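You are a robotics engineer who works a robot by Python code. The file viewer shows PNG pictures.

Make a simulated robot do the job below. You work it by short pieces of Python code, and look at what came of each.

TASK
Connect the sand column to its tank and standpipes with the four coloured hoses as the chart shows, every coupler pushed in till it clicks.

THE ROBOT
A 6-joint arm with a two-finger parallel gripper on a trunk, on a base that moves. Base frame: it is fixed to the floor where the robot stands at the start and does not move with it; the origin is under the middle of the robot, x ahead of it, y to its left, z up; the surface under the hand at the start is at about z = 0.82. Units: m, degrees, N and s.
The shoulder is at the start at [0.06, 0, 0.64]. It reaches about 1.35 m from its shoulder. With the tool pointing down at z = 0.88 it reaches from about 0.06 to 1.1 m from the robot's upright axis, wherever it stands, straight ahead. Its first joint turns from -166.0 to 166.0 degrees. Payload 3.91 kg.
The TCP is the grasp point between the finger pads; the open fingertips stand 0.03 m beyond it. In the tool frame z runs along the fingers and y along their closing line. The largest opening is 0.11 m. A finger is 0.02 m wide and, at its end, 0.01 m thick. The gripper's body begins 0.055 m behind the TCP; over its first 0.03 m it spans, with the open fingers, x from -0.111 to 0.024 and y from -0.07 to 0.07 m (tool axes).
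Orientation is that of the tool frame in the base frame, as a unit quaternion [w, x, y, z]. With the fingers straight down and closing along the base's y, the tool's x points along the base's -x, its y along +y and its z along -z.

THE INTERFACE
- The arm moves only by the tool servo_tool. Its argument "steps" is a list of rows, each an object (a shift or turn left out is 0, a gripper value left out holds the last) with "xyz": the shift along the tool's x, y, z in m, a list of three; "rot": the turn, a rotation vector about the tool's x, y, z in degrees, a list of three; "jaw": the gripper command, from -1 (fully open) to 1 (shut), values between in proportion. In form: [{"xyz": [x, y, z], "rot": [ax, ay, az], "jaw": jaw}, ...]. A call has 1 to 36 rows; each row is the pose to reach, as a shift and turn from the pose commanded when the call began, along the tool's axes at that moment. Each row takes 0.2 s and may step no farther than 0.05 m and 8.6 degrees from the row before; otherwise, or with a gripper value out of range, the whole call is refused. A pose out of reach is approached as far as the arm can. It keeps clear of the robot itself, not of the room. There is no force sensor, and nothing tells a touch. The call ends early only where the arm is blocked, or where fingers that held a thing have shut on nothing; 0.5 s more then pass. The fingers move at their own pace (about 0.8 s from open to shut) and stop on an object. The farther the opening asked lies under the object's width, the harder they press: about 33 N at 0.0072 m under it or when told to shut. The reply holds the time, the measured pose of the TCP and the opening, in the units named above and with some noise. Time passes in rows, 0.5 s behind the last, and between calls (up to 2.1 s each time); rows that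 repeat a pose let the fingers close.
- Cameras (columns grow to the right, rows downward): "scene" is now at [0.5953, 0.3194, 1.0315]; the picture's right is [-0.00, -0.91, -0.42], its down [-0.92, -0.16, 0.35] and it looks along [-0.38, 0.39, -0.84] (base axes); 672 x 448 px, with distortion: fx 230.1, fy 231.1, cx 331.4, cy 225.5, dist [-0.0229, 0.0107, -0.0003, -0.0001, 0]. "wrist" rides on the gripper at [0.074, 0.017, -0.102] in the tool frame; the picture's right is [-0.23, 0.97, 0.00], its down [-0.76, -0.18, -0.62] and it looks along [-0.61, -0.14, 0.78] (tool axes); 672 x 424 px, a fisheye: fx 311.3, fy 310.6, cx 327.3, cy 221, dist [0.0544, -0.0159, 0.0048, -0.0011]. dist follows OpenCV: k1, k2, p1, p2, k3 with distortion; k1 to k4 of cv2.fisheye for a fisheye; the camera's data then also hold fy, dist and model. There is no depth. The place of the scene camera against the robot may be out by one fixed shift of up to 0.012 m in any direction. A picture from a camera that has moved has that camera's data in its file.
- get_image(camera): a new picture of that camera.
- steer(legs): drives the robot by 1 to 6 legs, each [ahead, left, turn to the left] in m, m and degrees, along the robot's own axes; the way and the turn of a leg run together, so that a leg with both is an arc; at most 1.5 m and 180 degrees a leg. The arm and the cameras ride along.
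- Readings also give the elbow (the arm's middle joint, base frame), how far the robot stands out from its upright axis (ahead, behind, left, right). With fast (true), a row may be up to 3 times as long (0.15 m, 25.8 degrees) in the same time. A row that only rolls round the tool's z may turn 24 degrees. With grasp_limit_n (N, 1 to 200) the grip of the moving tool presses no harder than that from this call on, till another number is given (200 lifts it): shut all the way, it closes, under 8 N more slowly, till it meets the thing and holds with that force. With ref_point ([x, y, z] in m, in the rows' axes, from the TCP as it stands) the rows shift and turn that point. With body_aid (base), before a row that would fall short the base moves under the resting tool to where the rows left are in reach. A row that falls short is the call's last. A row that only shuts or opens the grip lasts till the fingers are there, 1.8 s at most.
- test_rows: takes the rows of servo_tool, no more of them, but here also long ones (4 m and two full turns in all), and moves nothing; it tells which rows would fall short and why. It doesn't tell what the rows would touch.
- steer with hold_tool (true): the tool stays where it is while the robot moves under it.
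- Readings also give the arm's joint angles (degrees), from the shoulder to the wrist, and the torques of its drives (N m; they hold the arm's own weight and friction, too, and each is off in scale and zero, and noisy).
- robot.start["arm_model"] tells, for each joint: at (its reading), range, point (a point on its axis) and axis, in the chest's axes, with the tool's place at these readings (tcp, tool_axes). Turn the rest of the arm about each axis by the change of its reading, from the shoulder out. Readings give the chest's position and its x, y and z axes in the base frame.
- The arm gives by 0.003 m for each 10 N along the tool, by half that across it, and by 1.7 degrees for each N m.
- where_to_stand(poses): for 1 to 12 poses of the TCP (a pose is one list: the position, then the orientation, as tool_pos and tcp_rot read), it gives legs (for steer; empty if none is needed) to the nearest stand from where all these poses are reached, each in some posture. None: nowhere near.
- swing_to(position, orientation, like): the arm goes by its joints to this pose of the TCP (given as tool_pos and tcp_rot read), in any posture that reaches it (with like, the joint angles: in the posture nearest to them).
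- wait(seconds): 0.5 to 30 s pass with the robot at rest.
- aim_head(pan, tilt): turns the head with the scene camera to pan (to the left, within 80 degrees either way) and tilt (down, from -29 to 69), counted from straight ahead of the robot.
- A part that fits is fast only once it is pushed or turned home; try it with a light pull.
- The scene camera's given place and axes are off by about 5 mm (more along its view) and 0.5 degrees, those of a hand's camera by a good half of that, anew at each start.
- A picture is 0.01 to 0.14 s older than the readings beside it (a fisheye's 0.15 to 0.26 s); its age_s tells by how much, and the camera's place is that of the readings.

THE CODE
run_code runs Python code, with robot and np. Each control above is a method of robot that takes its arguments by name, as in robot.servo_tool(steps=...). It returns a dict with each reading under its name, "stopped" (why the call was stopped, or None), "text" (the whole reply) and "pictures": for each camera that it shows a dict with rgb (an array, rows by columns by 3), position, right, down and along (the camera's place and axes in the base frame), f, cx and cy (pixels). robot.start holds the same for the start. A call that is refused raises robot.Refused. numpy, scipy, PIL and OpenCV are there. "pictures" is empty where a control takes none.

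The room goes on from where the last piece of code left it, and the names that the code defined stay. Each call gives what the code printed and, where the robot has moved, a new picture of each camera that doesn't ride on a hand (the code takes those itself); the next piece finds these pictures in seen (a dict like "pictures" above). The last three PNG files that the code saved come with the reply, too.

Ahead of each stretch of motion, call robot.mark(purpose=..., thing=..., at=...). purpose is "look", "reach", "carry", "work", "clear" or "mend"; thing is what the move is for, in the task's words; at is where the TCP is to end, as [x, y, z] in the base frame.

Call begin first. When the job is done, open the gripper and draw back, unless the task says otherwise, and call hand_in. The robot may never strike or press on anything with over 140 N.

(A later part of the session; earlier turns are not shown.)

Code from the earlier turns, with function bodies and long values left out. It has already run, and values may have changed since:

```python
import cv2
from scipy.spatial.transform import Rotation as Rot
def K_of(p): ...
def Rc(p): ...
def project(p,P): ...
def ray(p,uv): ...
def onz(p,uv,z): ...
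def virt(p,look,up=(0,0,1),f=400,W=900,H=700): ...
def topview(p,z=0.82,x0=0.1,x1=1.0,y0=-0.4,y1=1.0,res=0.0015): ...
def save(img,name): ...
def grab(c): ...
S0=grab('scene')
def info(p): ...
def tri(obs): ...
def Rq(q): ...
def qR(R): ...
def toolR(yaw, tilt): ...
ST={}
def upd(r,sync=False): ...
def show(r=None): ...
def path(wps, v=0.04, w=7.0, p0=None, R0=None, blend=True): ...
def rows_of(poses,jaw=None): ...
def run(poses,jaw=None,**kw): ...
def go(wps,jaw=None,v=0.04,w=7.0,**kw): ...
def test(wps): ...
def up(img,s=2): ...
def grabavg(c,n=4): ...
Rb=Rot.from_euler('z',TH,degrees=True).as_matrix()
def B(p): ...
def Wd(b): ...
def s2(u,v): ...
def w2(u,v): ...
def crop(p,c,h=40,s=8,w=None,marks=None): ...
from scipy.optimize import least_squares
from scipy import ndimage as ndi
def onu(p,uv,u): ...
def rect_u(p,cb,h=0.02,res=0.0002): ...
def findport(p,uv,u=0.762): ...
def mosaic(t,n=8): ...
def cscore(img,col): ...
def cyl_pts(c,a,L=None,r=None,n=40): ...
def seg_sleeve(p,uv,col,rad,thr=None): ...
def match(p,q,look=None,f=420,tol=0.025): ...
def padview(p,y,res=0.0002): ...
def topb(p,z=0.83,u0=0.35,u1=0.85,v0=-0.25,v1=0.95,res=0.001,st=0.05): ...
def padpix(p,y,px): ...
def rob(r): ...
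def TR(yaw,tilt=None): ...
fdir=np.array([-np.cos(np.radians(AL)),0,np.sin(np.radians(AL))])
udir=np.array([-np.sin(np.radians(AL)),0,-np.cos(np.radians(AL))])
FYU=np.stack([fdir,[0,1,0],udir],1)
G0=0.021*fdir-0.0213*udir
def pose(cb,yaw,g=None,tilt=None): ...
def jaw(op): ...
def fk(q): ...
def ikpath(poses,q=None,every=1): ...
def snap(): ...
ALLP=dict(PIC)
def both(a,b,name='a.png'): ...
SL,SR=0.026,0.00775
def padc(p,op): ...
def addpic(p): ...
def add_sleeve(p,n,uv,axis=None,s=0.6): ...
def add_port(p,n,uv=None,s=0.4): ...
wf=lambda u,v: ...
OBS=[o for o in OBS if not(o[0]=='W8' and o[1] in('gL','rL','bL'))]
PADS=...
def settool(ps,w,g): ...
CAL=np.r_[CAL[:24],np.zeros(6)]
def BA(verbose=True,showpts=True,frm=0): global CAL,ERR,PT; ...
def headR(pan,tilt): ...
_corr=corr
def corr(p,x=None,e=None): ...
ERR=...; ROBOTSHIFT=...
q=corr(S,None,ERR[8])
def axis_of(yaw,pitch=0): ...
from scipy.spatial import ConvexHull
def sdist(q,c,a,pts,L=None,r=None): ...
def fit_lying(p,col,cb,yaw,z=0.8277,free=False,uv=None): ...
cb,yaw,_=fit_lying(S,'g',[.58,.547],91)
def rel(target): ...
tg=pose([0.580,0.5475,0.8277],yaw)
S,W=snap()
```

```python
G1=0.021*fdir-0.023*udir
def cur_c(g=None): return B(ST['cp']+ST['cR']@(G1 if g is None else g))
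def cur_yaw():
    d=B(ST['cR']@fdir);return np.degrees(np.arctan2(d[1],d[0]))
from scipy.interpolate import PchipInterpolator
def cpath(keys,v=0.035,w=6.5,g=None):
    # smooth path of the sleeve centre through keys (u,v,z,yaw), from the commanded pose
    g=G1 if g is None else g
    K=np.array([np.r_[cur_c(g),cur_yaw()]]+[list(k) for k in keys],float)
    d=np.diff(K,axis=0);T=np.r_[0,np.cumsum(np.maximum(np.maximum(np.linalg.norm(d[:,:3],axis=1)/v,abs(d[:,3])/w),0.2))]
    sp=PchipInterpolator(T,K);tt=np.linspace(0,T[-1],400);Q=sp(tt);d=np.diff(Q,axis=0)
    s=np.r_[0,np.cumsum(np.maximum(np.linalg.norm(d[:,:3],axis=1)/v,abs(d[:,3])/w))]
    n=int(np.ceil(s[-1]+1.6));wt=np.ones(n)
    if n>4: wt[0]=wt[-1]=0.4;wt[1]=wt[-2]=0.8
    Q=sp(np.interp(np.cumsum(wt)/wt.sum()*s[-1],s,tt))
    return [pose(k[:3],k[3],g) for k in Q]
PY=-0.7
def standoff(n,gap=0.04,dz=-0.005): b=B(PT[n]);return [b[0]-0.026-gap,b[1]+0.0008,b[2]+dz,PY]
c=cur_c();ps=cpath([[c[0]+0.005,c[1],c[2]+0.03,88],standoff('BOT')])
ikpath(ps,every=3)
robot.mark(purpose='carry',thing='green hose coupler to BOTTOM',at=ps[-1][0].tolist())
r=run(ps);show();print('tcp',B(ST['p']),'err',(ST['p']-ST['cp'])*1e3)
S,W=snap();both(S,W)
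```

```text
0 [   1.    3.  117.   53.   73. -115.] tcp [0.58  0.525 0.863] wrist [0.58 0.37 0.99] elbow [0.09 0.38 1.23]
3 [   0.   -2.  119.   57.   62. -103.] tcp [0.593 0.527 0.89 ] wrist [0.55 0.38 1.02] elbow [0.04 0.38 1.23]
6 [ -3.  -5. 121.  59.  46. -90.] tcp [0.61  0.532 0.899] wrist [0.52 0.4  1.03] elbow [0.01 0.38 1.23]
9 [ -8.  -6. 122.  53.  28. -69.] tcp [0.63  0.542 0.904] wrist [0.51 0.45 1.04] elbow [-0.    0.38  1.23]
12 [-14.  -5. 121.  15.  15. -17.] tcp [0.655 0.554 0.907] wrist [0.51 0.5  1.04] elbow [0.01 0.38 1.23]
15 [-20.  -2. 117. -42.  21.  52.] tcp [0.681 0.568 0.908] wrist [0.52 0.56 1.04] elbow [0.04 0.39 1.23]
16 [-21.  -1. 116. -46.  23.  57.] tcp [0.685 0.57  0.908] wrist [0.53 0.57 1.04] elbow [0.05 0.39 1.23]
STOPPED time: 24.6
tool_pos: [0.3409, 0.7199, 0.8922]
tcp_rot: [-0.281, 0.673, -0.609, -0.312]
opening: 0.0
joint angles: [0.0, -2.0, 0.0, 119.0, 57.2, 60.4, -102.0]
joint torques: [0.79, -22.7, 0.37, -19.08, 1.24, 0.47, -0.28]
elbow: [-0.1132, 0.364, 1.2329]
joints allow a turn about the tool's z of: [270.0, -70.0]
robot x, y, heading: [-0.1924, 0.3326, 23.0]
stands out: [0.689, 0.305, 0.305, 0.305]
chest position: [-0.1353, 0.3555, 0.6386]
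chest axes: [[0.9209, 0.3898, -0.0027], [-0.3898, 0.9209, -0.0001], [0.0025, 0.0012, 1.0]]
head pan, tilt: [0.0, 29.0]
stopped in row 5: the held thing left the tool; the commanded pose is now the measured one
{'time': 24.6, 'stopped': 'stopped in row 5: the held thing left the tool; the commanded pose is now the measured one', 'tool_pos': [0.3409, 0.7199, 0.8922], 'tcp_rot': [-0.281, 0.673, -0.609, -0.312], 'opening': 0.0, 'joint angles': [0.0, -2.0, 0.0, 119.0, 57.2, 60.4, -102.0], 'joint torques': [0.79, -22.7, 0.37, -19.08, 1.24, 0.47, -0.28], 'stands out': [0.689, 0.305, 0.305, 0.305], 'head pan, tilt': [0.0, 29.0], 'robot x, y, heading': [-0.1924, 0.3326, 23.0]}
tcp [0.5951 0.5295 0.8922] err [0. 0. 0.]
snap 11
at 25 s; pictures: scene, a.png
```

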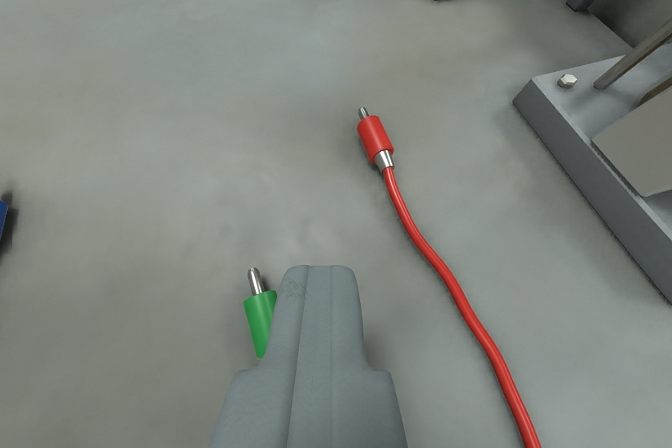

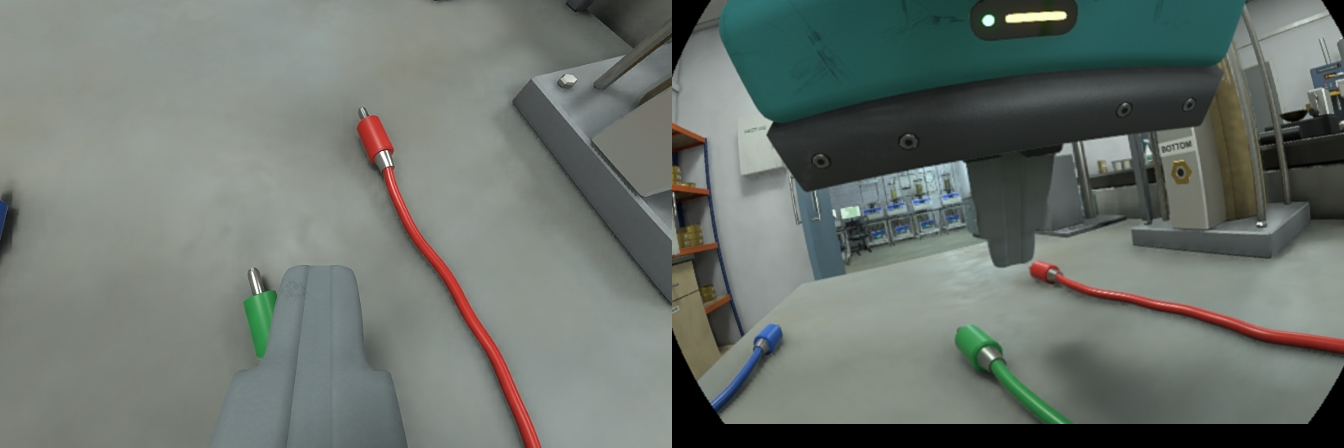

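```python
q=corr(S);print('tip now',B(onz(q,[252,268],0.8277)),'tip before',B(onz(corr(ALLP['S10']),[323,211],0.8277)),B(onz(corr(ALLP['S9']),[324.5,210],0.8277)),B(onz(corr(ALLP['S8']),[320,244.5],0.8277)))
t=[topb(p,0.8277,.55,.61,.50,.59,0.0002,0.01)[:298,:448] for p in (ALLP['S8'],ALLP['S10'],S,W)]
save(mosaic(t,2),'a.png')
def gam(p,g=0.6): q=dict(p);q['rgb']=(255*(p['rgb']/255.)**g).astype(np.uint8);return q
save(np.hstack([crop(gam(ALLP['W9']),(335,175),50,6,80),crop(gam(W),(335,175),50,6,35)])[::-1,::-1].copy(),'b.png')
```

```text
tip now [[0.571  0.5761 0.8277]] tip before [[0.5777 0.5749 0.8277]] [[0.5784 0.5742 0.8277]] [[0.5792 0.5749 0.8277]]
at 25 s; pictures: a.png, b.png
```

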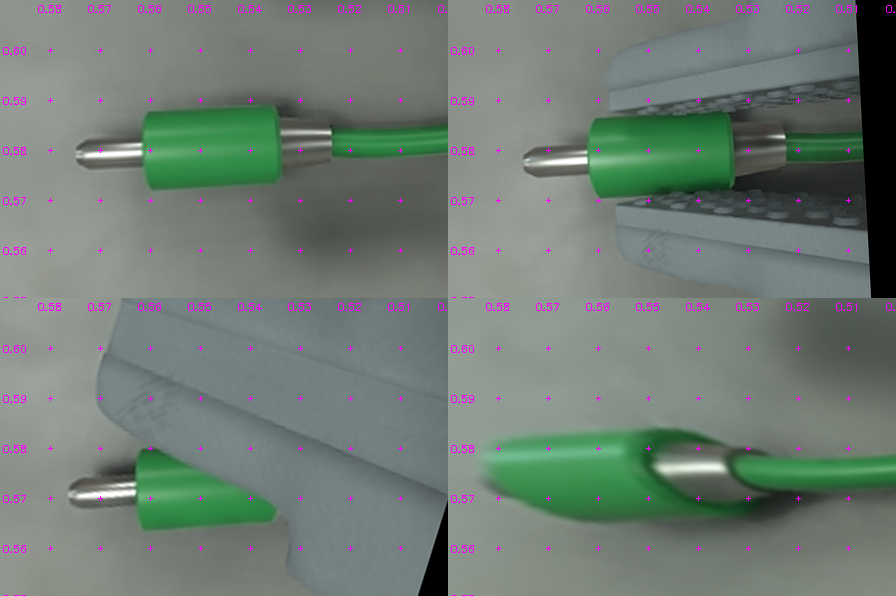

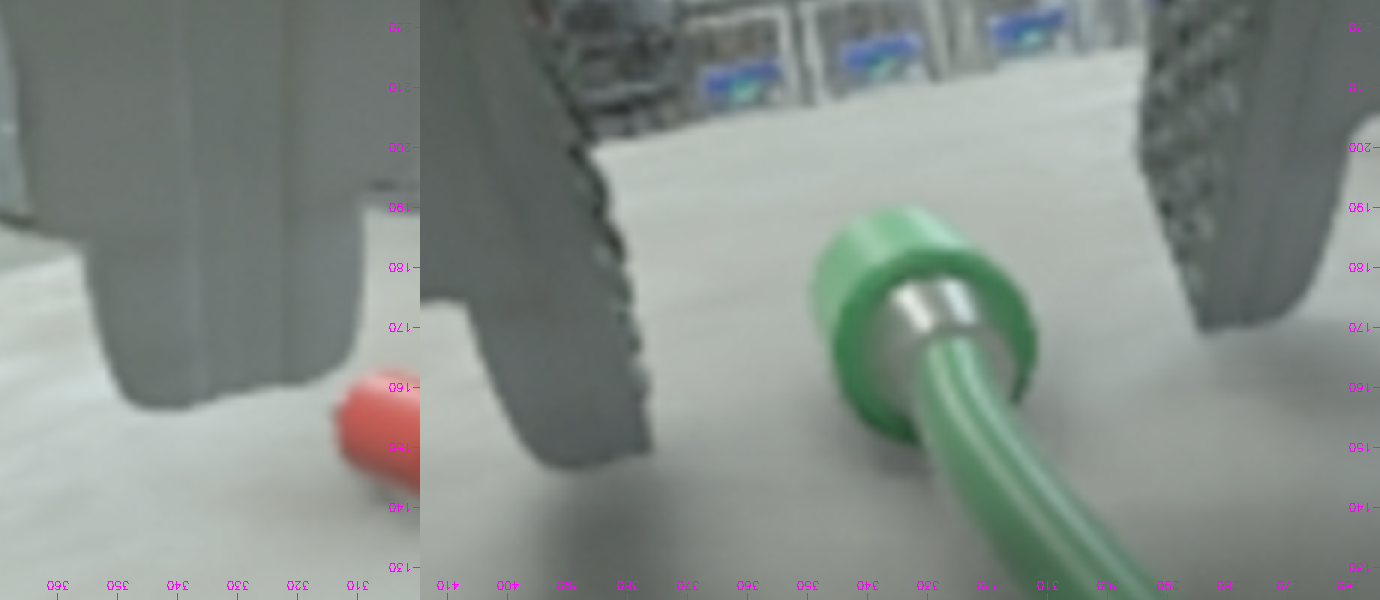

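```python
ps=cpath([[0.5728,0.5487,0.8277+0.022,94]],g=G0)
robot.mark(purpose='mend',thing='green hose, left coupler',at=pose([0.5728,0.5487,0.8277],94)[0].tolist())
r=run(ps,jaw(0.04));show();print('err',(ST['p']-ST['cp'])*1e3)
def perr(): print('t',ST['r']['time'],'err uvz',(B(ST['p']-ST['cp'])*1e3).round(1),'rot',B(Rot.from_matrix(ST['R']@ST['cR'].T).as_rotvec(degrees=True)).round(2),'op',ST['r']['opening'],'tq',ST['r']['joint torques'])
perr();upd(robot.wait(seconds=0.5));perr()
S,W=snap();both(S,W)
cb,yaw,_=fit_lying(S,'g',[.573,.549],94,free=True)
save(topb(S,0.8277,.54,.60,.50,.59,0.0001,0.01),'b.png')
```

```text
{'time': 26.1, 'stopped': None, 'tool_pos': [0.324, 0.7104, 0.8698], 'tcp_rot': [-0.223, 0.773, -0.473, -0.36], 'opening': 0.0401, 'joint angles': [0.9, 2.2, 0.0, 116.9, 52.4, 75.0, -116.3], 'joint torques': [0.9, -25.95, 1.32, -18.03, 1.2, 0.66, -0.3], 'stands out': [0.696, 0.305, 0.305, 0.305], 'head pan, tilt': [0.0, 29.0], 'robot x, y, heading': [-0.1924, 0.3326, 23.0]}
err [ 1.5952  0.2193 -1.2   ]
t 26.1 err uvz [ 1.6 -0.4 -1.2] rot [ 0.11 -0.23 -0.04] op 0.0401 tq [0.9, -25.95, 1.32, -18.03, 1.2, 0.66, -0.3]
t 26.6 err uvz [ 1.6 -0.3 -1.2] rot [ 0.04 -0.22  0.15] op 0.0401 tq [1.93, -26.04, 0.98, -18.51, 1.28, 0.7, -0.29]
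snap 12
fit g [0.5744 0.5478 0.0941 0.0257 0.0078] rms 0.32
at 27 s; pictures: scene, a.png, b.png
```

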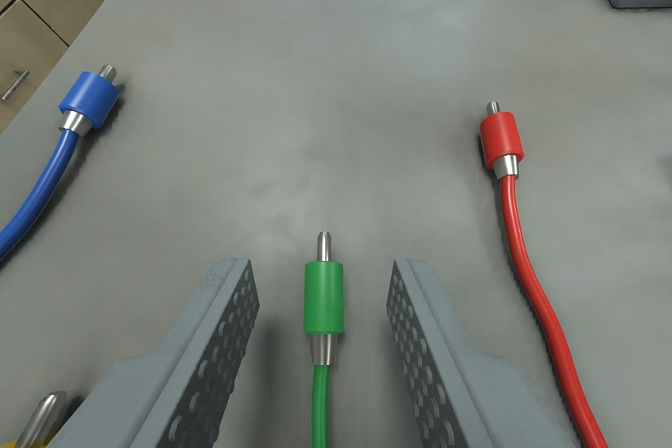

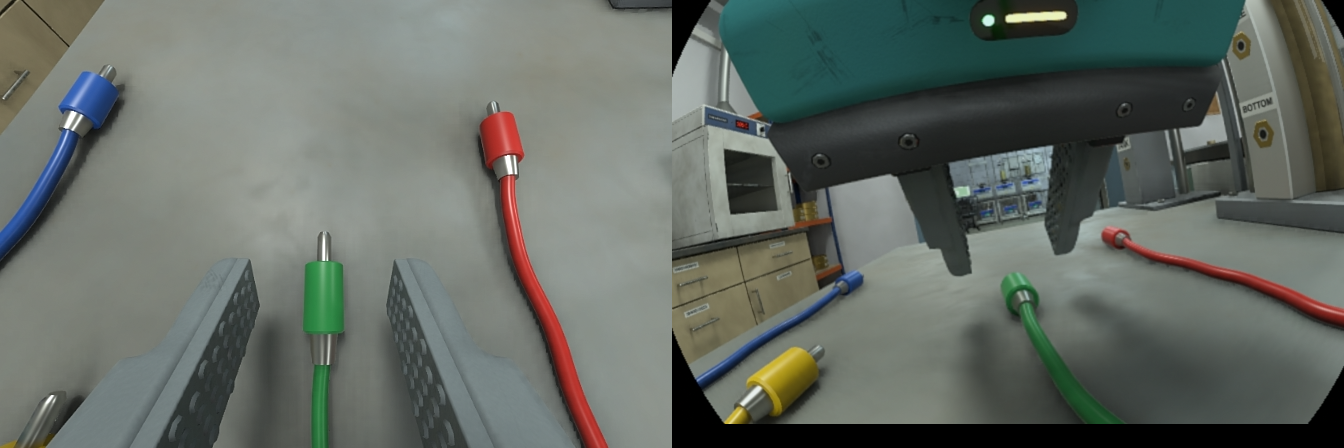

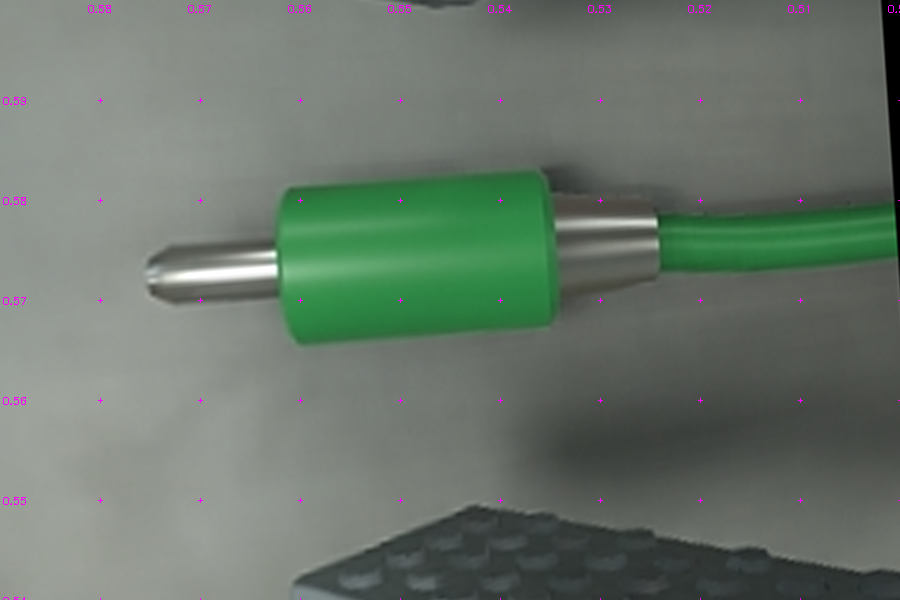

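```python
G0=0.021*fdir-0.0193*udir
tg=pose([0.5744,0.548,0.8277],93.6);print(tg[0])
t1=rel(tg);mid=(t1[0]+[0,0,0.004],t1[1])
r=run(path([mid],v=0.012)+path([t1],v=0.003,p0=mid[0],R0=mid[1]));perr();print(ST['p'])
S,W=snap()
save(crop(gam(W),(335,175),50,6,80)[::-1,::-1].copy(),'b.png')
```

```text
[0.324  0.7101 0.847 ]
t 28.1 err uvz [ 0.7 -0.9  0. ] rot [ 0.2  -0.36  0.09] op 0.0401 tq [0.69, -26.34, 0.62, -17.49, 1.26, 0.64, -0.34]
[0.3234 0.7092 0.8482]
snap 13
at 28 s; pictures: scene, b.png
```

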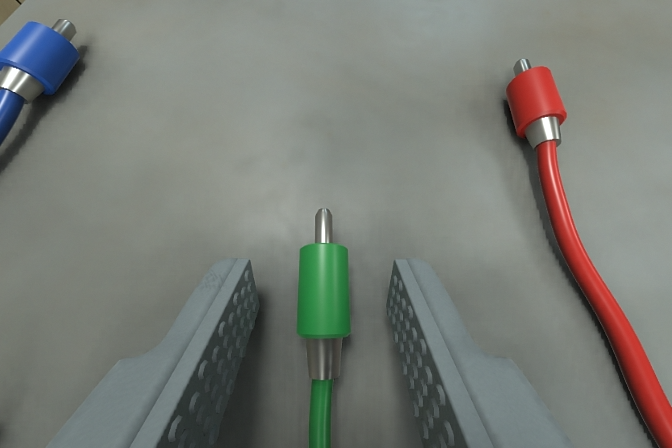

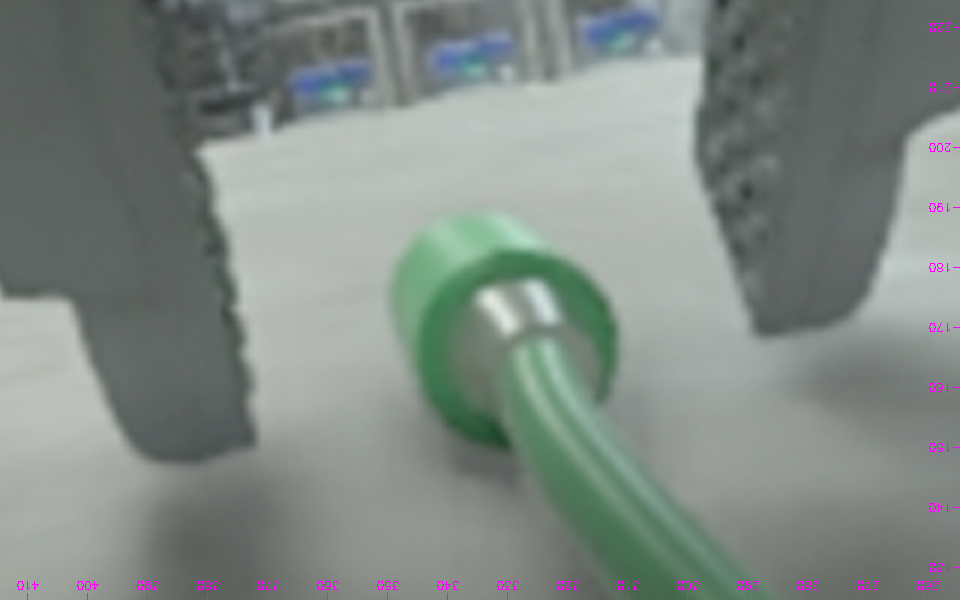

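```python
r=run([(ST['cp']+[0,0,-d],ST['cR']) for d in (0.0015,0.0025)]);perr();print(ST['p'],r['joint angles'])
S,W=snap()
save(crop(gam(W),(335,175),50,6,80)[::-1,::-1].copy(),'b.png')
```

```text
t 28.6 err uvz [0.2 0.  2.5] rot [ 0.2  -0.36  0.09] op 0.0401 tq [1.61, -25.52, 1.03, -16.83, 0.86, 0.55, -0.27]
[0.3226 0.7099 0.8482] [1.0, 3.1, 0.0, 118.6, 53.1, 73.2, -118.2]
snap 14
at 29 s; pictures: scene, b.png
```

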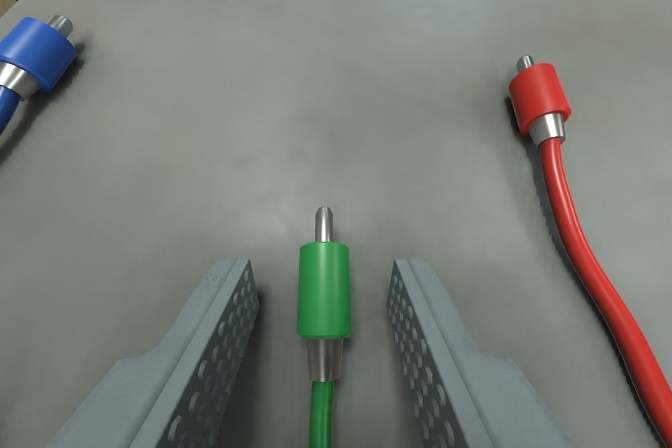

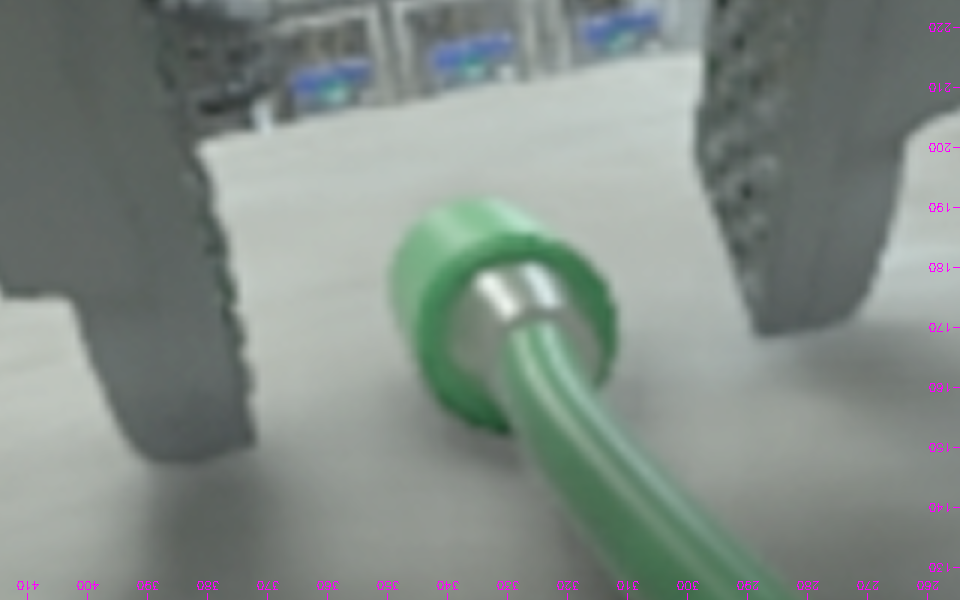

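```python
r=run([(ST['cp'],ST['cR'])],1.0);perr();print(ST['p'],r['joint angles'])
S,W=snap()
save(np.hstack([crop(S,(322,290),100,4,60),crop(gam(W),(335,172),40,10,40)]),'b.png')
```

```text
t 29.2 err uvz [ 0.6 -0.5  0.5] rot [ 0.34 -0.2   0.27] op 0.0145 tq [1.3, -24.38, 0.78, -17.12, 0.83, -0.07, -0.35]
[0.3232 0.7096 0.8462] [1.0, 3.3, 0.0, 118.5, 53.2, 73.5, -118.1]
snap 15
at 29 s; pictures: scene, b.png
```

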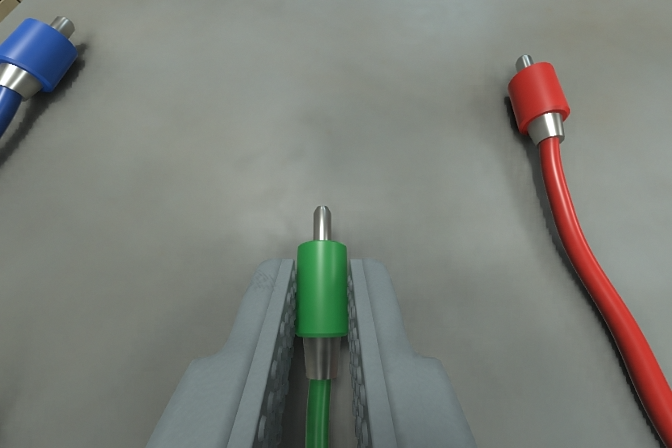

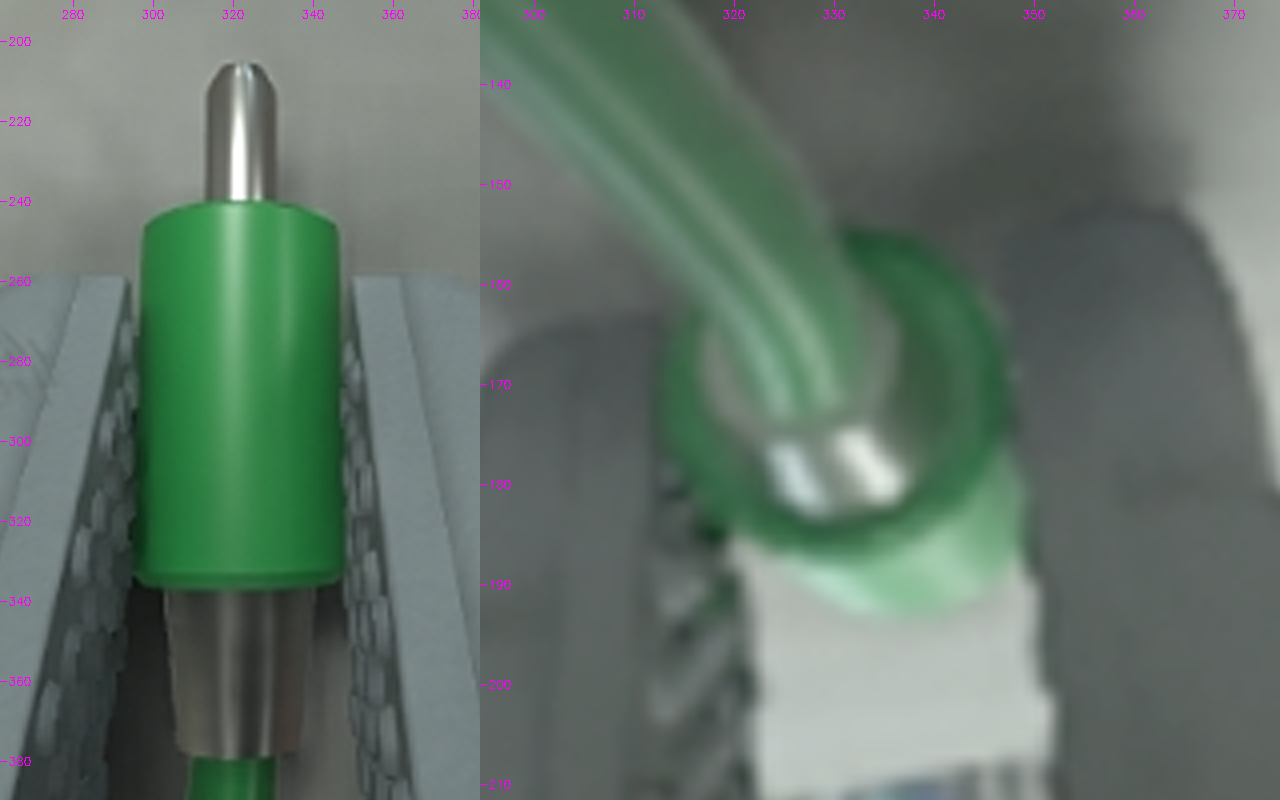

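```python
robot.mark(purpose='carry',thing='green hose coupler to BOTTOM',at=pose(standoff('BOT')[:3],PY)[0].tolist())
r=run([(ST['cp']+[0,0,d],ST['cR']) for d in (0.003,0.009,0.017,0.025,0.03)]);perr();print(ST['p'],r['joint angles'])
S,W=snap()
save(np.hstack([crop(S,(322,290),100,4,60),crop(gam(W),(335,172),40,10,40)]),'b.png')
```

```text
t 30.7 err uvz [-1.2 -0.3 -1. ] rot [ 0.32 -0.27  0.06] op 0.0144 tq [1.47, -25.94, 1.07, -18.91, 1.35, 0.66, -0.29]
[0.3214 0.709  0.8747] [1.0, 2.0, 0.0, 116.8, 52.4, 75.1, -115.6]
snap 16
at 31 s; pictures: scene, b.png
```

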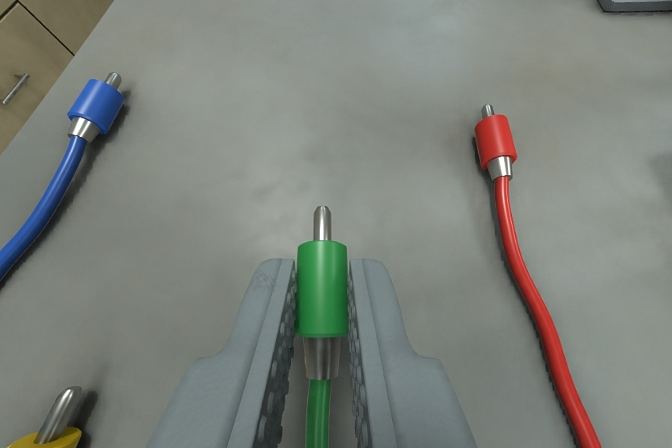

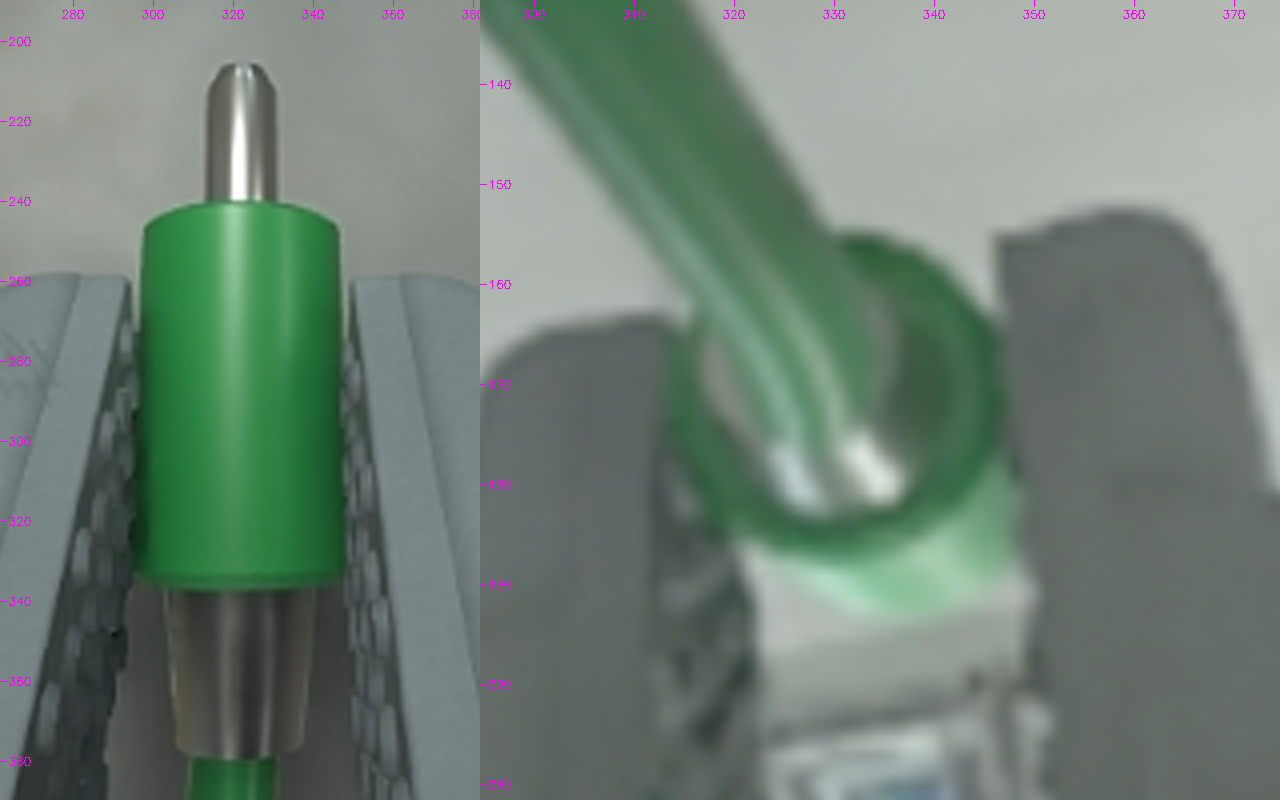

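```python
G1=0.0215*fdir-0.0203*udir
ps=cpath([standoff('BOT')],w=5.0)
r=run(ps);perr();show();print('tcp',B(ST['p']))
S,W=snap();both(S,W)
save(np.hstack([crop(S,(322,290),100,4,60),crop(gam(W),(335,182),40,10,40)]),'b.png')
```

```text
t 35.9 err uvz [ 0.5 -0.3 -0.5] rot [ 0.11 -0.44 -0.08] op 0.0145 tq [1.71, -24.85, 0.9, -19.86, -0.16, -0.59, -0.41]
{'time': 35.9, 'stopped': None, 'tool_pos': [0.4083, 0.7923, 0.9043], 'tcp_rot': [0.418, -0.174, 0.888, 0.083], 'opening': 0.0145, 'joint angles': [-20.5, -1.2, 0.0, 116.9, -46.8, 22.3, 58.6], 'joint torques': [1.71, -24.85, 0.9, -19.86, -0.16, -0.59, -0.41], 'stands out': [0.762, 0.305, 0.305, 0.305], 'head pan, tilt': [0.0, 29.0], 'robot x, y, heading': [-0.1924, 0.3326, 23.0]}
tcp [0.6854 0.5698 0.9043]
snap 17
at 36 s; pictures: scene, a.png, b.png
```

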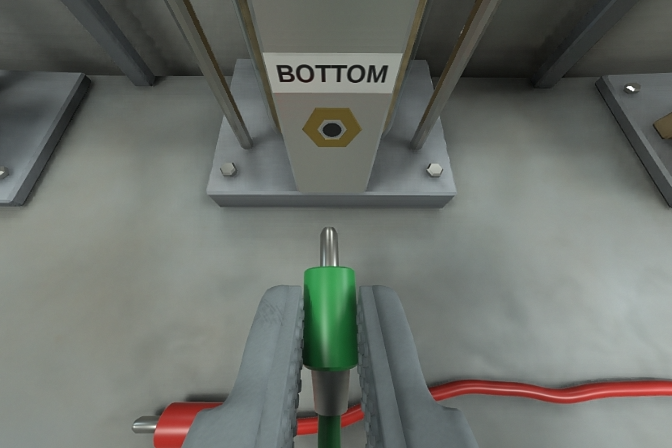

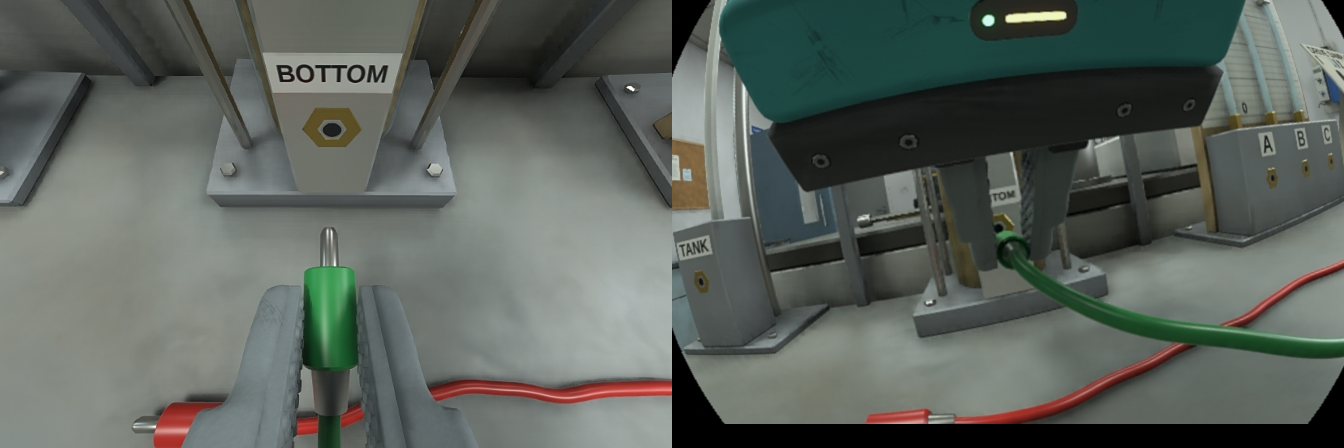

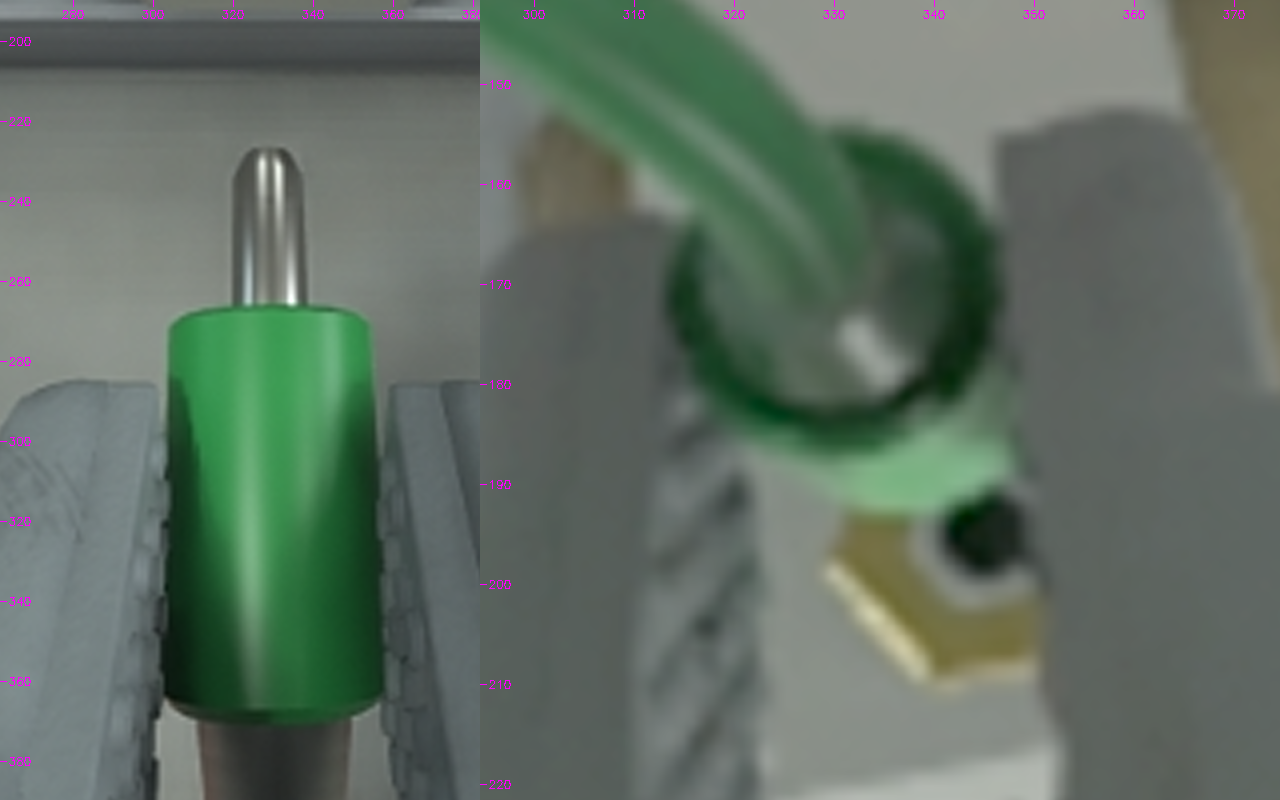

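```python
W2=grabavg('wrist');S2_=grabavg('scene')
for a,b in((W,W2),(S,S2_)):
    print(cv2.phaseCorrelate(a['rgb'][20:150,350:650,1].astype(float),b['rgb'][20:150,350:650,1].astype(float)),a['position']-b['position'])
addpic(S);addpic(W);S['grp']=W['grp']=17
t=[add_port(S,'BOT'),add_port(W,'TANK',wf(701,282)),add_port(W,'A'),add_port(W,'B'),add_port(W,'C')]
OBS.append(('W17','BOT',np.array([345.3,195.2]),0.4));print(project(corr(W),PT['BOT']))
save(mosaic(t,5),'a.png')
a=padc(S,0.0145);print(a,padc(W,0.0145))
save(np.hstack([crop(S,(228,169),15,10),crop(S,(435,169),15,10),crop(W,wf(929,302),15,10),crop(W,wf(1085,268),15,10)]),'b.png')
save(np.hstack([crop(S,(332,72),30,6,80),crop(W,(340,225),30,6,30)]),'c.png')
```

```text
((-0.00416939514784076, 0.49649226913821565), 0.9958765453602193) [0. 0. 0.]
((9.55143357543875e-05, 0.5086249462988661), 1.0013849245310575) [0. 0. 0.]
S17 BOT [331.5957 129.7222] [ 3.091  -0.8351]
W17 TANK [642.4774 141.6432] [ 0.5028 -0.6836]
W17 A [ 70.7771 245.3666] [-0.5784  1.8128]
W17 B [ 37.309  254.7569] [-0.3339  1.9921]
W17 C [ 12.1512 261.995 ] [-0.249   2.4589]
[[345.7927 194.5362]]
[[300.0162 285.6671]
 [303.8139 331.412 ]
 [358.8866 285.652 ]
 [354.9133 331.3361]] [[352.4882 187.9719]
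 [345.012  154.9307]
 [321.8368 194.0411]
 [312.314  161.8421]]
at 36 s; pictures: a.png, b.png, c.png
```

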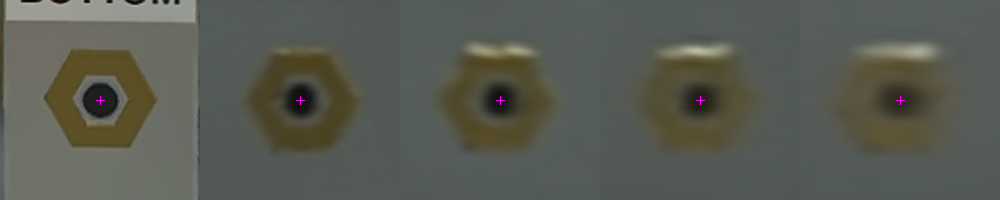

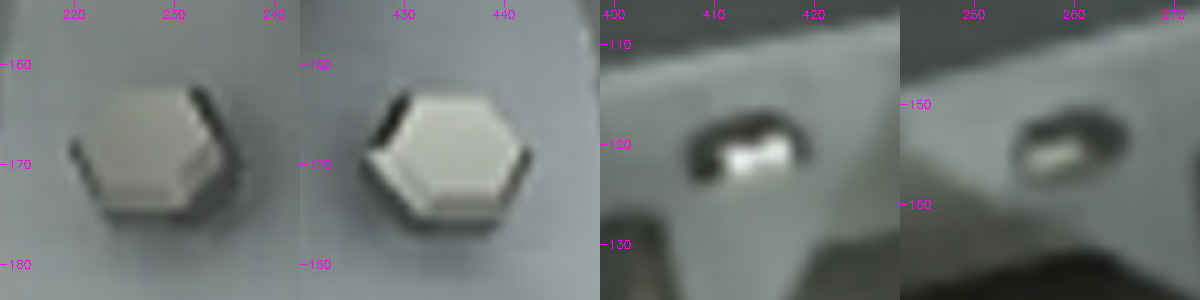

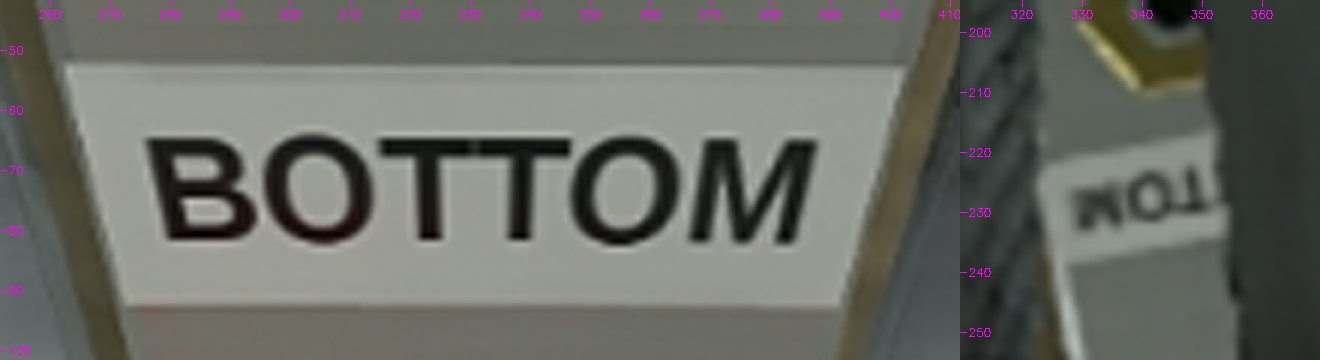

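```python
for n,a,b,s in [('bolt1',(227,167.6),(413.5,122.7),0.8),('bolt2',(434.8,168.3),(259.9,155.3),0.8),('letO',(355.8,73.3),(340,227.8),0.5)]:
    OBS+=[('S17',n,np.array(a),s),('W17',n,np.array(b),s)]
PADS+=[('S17',-1,1,.0145,np.array([301,285.5])),('S17',-1,-1,.0145,np.array([359.8,285.8])),('W17',1,1,.0145,np.array([346.2,154.8])),('W17',1,-1,.0145,np.array([313.3,162.8]))]
BA(frm=8)
SL,SR=0.026,0.0078
NL=0.0148
def coupler_marks(q,c,a):
    return np.vstack([project(q,cyl_pts(c,a,n=48)),project(q,cyl_pts(c+a*(SL/2+0.006),a,0.012,0.0029,16)),project(q,c+a*(SL/2+NL))])
def edge_pts(p,col,q,c,a,reach=3.5,n=120):
    # subpixel colour edges near the predicted sleeve outline
    pp=project(q,cyl_pts(c,a,n=72));h=ConvexHull(pp);V=pp[h.vertices];V=np.vstack([V,V[:1]])
    s=np.r_[0,np.cumsum(np.linalg.norm(np.diff(V,axis=0),axis=1))];ss=np.linspace(0,s[-1],n,endpoint=False)
    P=np.stack([np.interp(ss,s,V[:,k]) for k in(0,1)],1);N=h.equations[(P@h.equations[:,:2].T+h.equations[:,2]).argmax(1),:2]
    t=np.arange(-reach,reach+.01,0.1);XY=P[:,None]+N[:,None]*t[None,:,None]
    prof=np.stack([ndi.map_coordinates(p['rgb'][...,k].astype(float),[XY[...,1],XY[...,0]],order=1) for k in range(3)],-1)
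    sc=cscore(prof,col);out=[]
    for i in range(n):
        a0,a1=sc[i,:8].mean(),sc[i,-8:].mean()
        if a0<0.2 or a1>0.12: continue
        c0,c1=prof[i,:12].mean(0),prof[i,-12:].mean(0);d=c1-c0;d=d-0.6*d.mean();w=(prof[i]-c0)@d/((c1-c0)@d)
        j=np.where((w[:-1]<0.5)&(w[1:]>=0.5))[0]
        if len(j): j=j[-1];out.append(P[i]+N[i]*(t[j]+0.1*(0.5-w[j])/(w[j+1]-w[j])))
    return np.array(out).reshape(-1,2)
def held(S,W,col,x0=None,name='b.png',free=False):
    qs=[corr(S),corr(W)];tp,tR=S['tp'],S['tR']
    def ca(x): return tp+tR@FYU@x[:3],tR@FYU@(np.array([1,x[3],x[4]])/np.linalg.norm([1,x[3],x[4]]))
    x=np.array([0.0215,0,-0.0203,0,0]) if x0 is None else np.array(x0)
    if free: x=np.r_[x,SL,SR]
    for reach in(8,5,3.5,3):
        E=[edge_pts(p,col,q,*ca(x),reach) for p,q in zip((S,W),qs)]
        def f(x): return np.concatenate([sdist(q,*ca(x),e,*x[5:]) for q,e in zip(qs,E)]+[[x[3]/0.02,x[4]/0.3]])
        s=least_squares(f,x,loss='cauchy',f_scale=0.4 if reach<6 else 1.5,x_scale=[.001]*3+[.05]*2+[.001]*(len(x)-5));x=s.x
    c,a=ca(x);tip=x[:3]+(SL/2+NL)*np.array([1,x[3],x[4]])/np.linalg.norm([1,x[3],x[4]])
    print('held centre mm',(x[:3]*1e3).round(2),'yaw,pitch deg',np.degrees(x[3:5]).round(2),'tip',(tip*1e3).round(2),x[5:],'n',[len(e) for e in E],'med',np.median(abs(s.fun)).round(2))
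    if name: save(np.hstack([crop(S,project(qs[0],c)[0]+[0,-15],100,4,60,marks=coupler_marks(qs[0],c,a)),crop(gam(W),(335,182),40,10,40,marks=coupler_marks(qs[1],c,a))]),name)
    return x[:5],tip
hx,tip=held(S,W,'g',free=True)
hx,tip=held(S,W,'g')
def infyu(X,p): return (p['tR'].T@(X-p['tp']))@FYU
X,e=tri([(corr(S),np.array([331.6,129.72])),(corr(W),np.array([345.3,195.2]))]);print('port',B(X),infyu(X,S)*1e3,e)
```

```text
S8 {'gL': [-0.6, -0.2], 'rL': [-0.1, 0.2], 'bL': [-0.1, 0.1]}
W8 {'BOT': [-0.2, 0.1], 'MID': [0.0, 0.0], 'gL': [-1.0, 0.4]}
S17 {'BOT': [-0.3, 0.0], 'bolt1': [-0.0, -0.0], 'bolt2': [-0.4, -0.0], 'letO': [0.2, 0.0]}
W17 {'TANK': [-0.1, 0.1], 'A': [0.1, 0.1], 'B': [-0.0, -0.0], 'C': [0.0, -0.3], 'BOT': [-0.6, 0.2], 'bolt1': [-0.1, -0.0], 'bolt2': [-0.5, 0.3], 'letO': [0.6, -0.1]}
pad S7 [0.1 0.1]; pad S7 [-0.3  0.2]; pad S7 [0.1 0.2]; pad S7 [0.3 0.1]; pad W6 [0.1 0.7]; pad W6 [0.1 0.7]; pad W6 [-0. -0.]; pad W6 [-0.1  0.2]; pad S8 [0. 0.]; pad S8 [ 0.2 -0.1]; pad S8 [ 0.1 -0.4]; pad S8 [-0.5 -0.7]; pad W8 [-0.6 -0.1]; pad W8 [-0.5 -0.3]; pad W8 [-0.2 -0.5]; pad S17 [-0.6  0.1]; pad S17 [-0.7 -0.2]; pad W17 [-1.   0.2]; pad W17 [-0.7 -0.9]; 
cost 533.7709142483466 
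CAL [ 0.4  6.  -1.3 -2.3 -0.8 -0.3 -1.6 -1.4  5.2 -4.1  0.5 -4.5  5.5 -0.3 -7.2 -0.6 -2.5 -0.8 -0.9 -0.2 -1.9 -0.   0.8 -0.4 -0.2 -3.3 -1.2 -2.5 -5.7
  2.3]
sd [1.5 0.9 0.3 0.6 0.5 0.6 2.1 2.4 0.7 0.2 0.5 0.7 0.1 0.1 0.4 1.2 1.3 1.8 0.7 0.6 0.9 0.1 0.1 0.7 1.1 0.9 1.  1.  2.6 1.9]
{0: [1.5, 1.3, -0.6, -0.1, -0.0, 0.8], 5: [3.0, 0.3, 1.3, -0.0, -0.6, -0.2], 6: [-0.6, 0.9, 2.9, 0.0, 0.9, -0.8], 8: [-0.5, -0.0, -1.3, 0.1, -1.0, 0.7], 17: [3.0, 1.4, -0.6, 0.1, 0.7, -0.4]}
A [0.7688 0.2833 0.8791] [1.2 1.  0.9]
B [0.7677 0.2078 0.879 ] [1.2 1.1 0.9]
BOT [0.7726 0.5687 0.8896] [0.8 0.8 0.8]
C [0.7666 0.1321 0.8786] [1.2 1.2 1. ]
INLET [0.7726 0.5687 1.1099] [1.  0.9 0.9]
MID [0.7726 0.5686 0.9598] [0.9 0.9 0.8]
TANK [0.778  0.8407 0.889 ] [1.2 1.9 1.1]
TOP [0.7726 0.5686 1.0298] [1.  0.9 0.9]
bL [0.4338 0.6444 0.8277] [1.  0.9 0.9]
bR [0.4231 0.007  0.8279] [1.2 1.6 0.9]
bolt1 [0.7899 0.6306 0.8426] [1.1 1.1 1.2]
bolt2 [0.788  0.5063 0.8421] [1.4 0.9 1.2]
gL [0.58   0.5466 0.8275] [0.7 0.8 0.9]
gR [ 0.6135 -0.0896  0.8278] [1.3 1.7 1. ]
letO [0.7728 0.5615 0.9114] [1.  0.8 0.9]
rL [0.6613 0.6347 0.828 ] [0.8 1.1 1. ]
rR [ 0.6504 -0.0034  0.828 ] [1.2 1.4 0.9]
yL [0.4816 0.4843 0.828 ] [1.2 1.2 1. ]
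yR [ 0.4309 -0.1546  0.828 ] [1.5 2.1 1. ]
held centre mm [ 21.45   0.14 -18.96] yaw,pitch deg [ 0.4 -0.1] tip [ 49.25   0.34 -19.01] [0.0258 0.0078] n [104, 85] med 0.23
held centre mm [ 21.24   0.12 -19.44] yaw,pitch deg [ 0.1  -2.98] tip [ 49.01   0.17 -20.88] [] n [104, 72] med 0.29
port [0.7723 0.5682 0.89  ] [ 86.8143  -0.3879 -15.0101] [[-0.7, -0.1], [-0.4, 0.0]]
at 36 s; pictures: b.png
```

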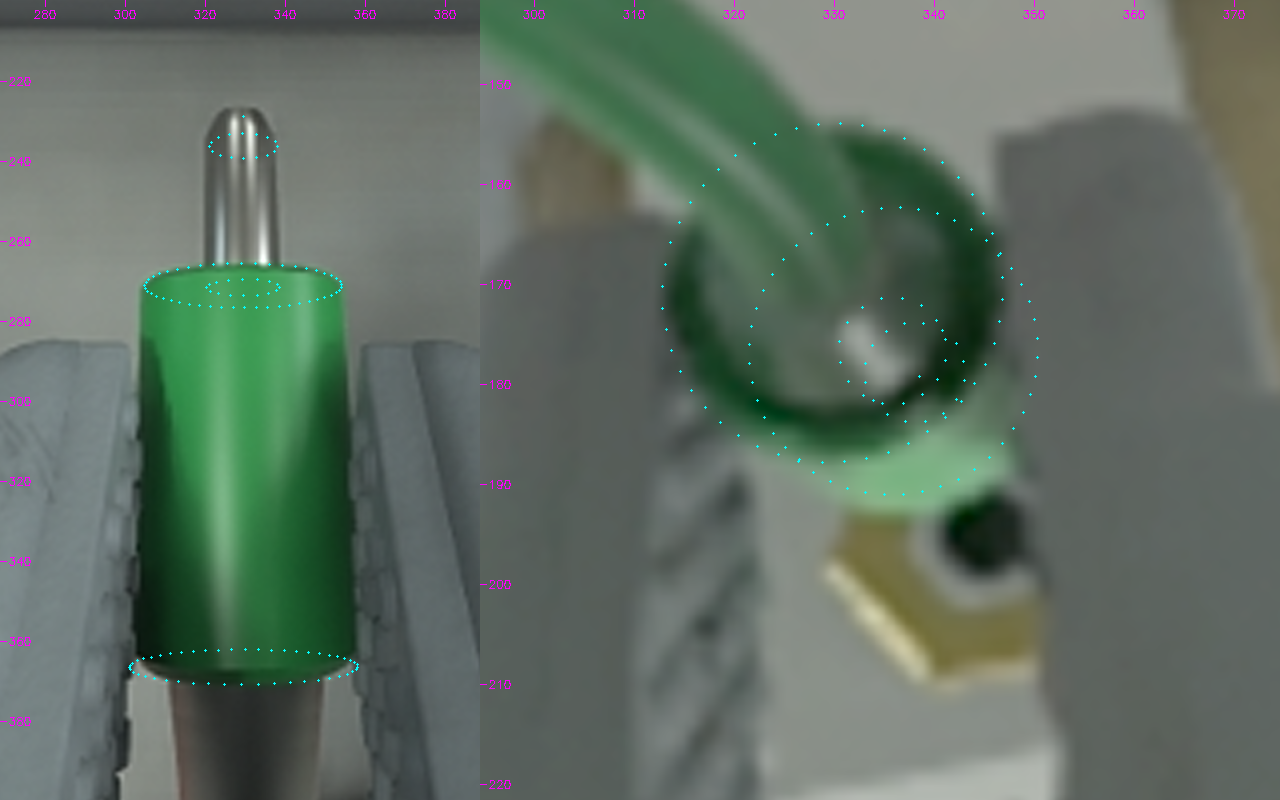

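```python
SL=0.0257
hx,tip=held(S,W,'g',x0=[0.0214,0,-0.019,0,0],name=None)
def shift(d,R=None): return (ST['cp']+ST['cR']@FYU@np.array(d,float),ST['cR'] if R is None else R)
robot.mark(purpose='work',thing='push green coupler into BOTTOM',at=shift([0.052,-0.0006,0.004])[0].tolist())
d=np.array([0.0346,-0.0006,0.004])
r=run([shift([d[0]*a,d[1]*b,d[2]*b]) for a,b in [(0.15,0.3),(0.45,0.7),(0.75,1),(0.93,1),(1,1)]]);perr()
S,W=snap();both(S,W)
hx,tip=held(S,W,'g',x0=hx)
save(crop(S,(330,225),40,10,60,marks=project(corr(S),PT['BOT'])),'c.png')
```

```text
held centre mm [ 21.44   0.16 -18.96] yaw,pitch deg [ 0.3  -0.38] tip [ 49.09   0.3  -19.14] [] n [106, 84] med 0.2
t 37.3 err uvz [-0.4 -0.4 -0.8] rot [ 0.16 -0.19 -0.08] op 0.0145 tq [1.65, -27.33, 1.11, -20.39, -0.22, -0.69, -0.3]
snap 18
held centre mm [ 21.46   0.15 -18.93] yaw,pitch deg [ 0.24 -0.06] tip [ 49.11   0.27 -18.96] [] n [106, 90] med 0.24
at 37 s; pictures: scene, a.png, b.png, c.png
```

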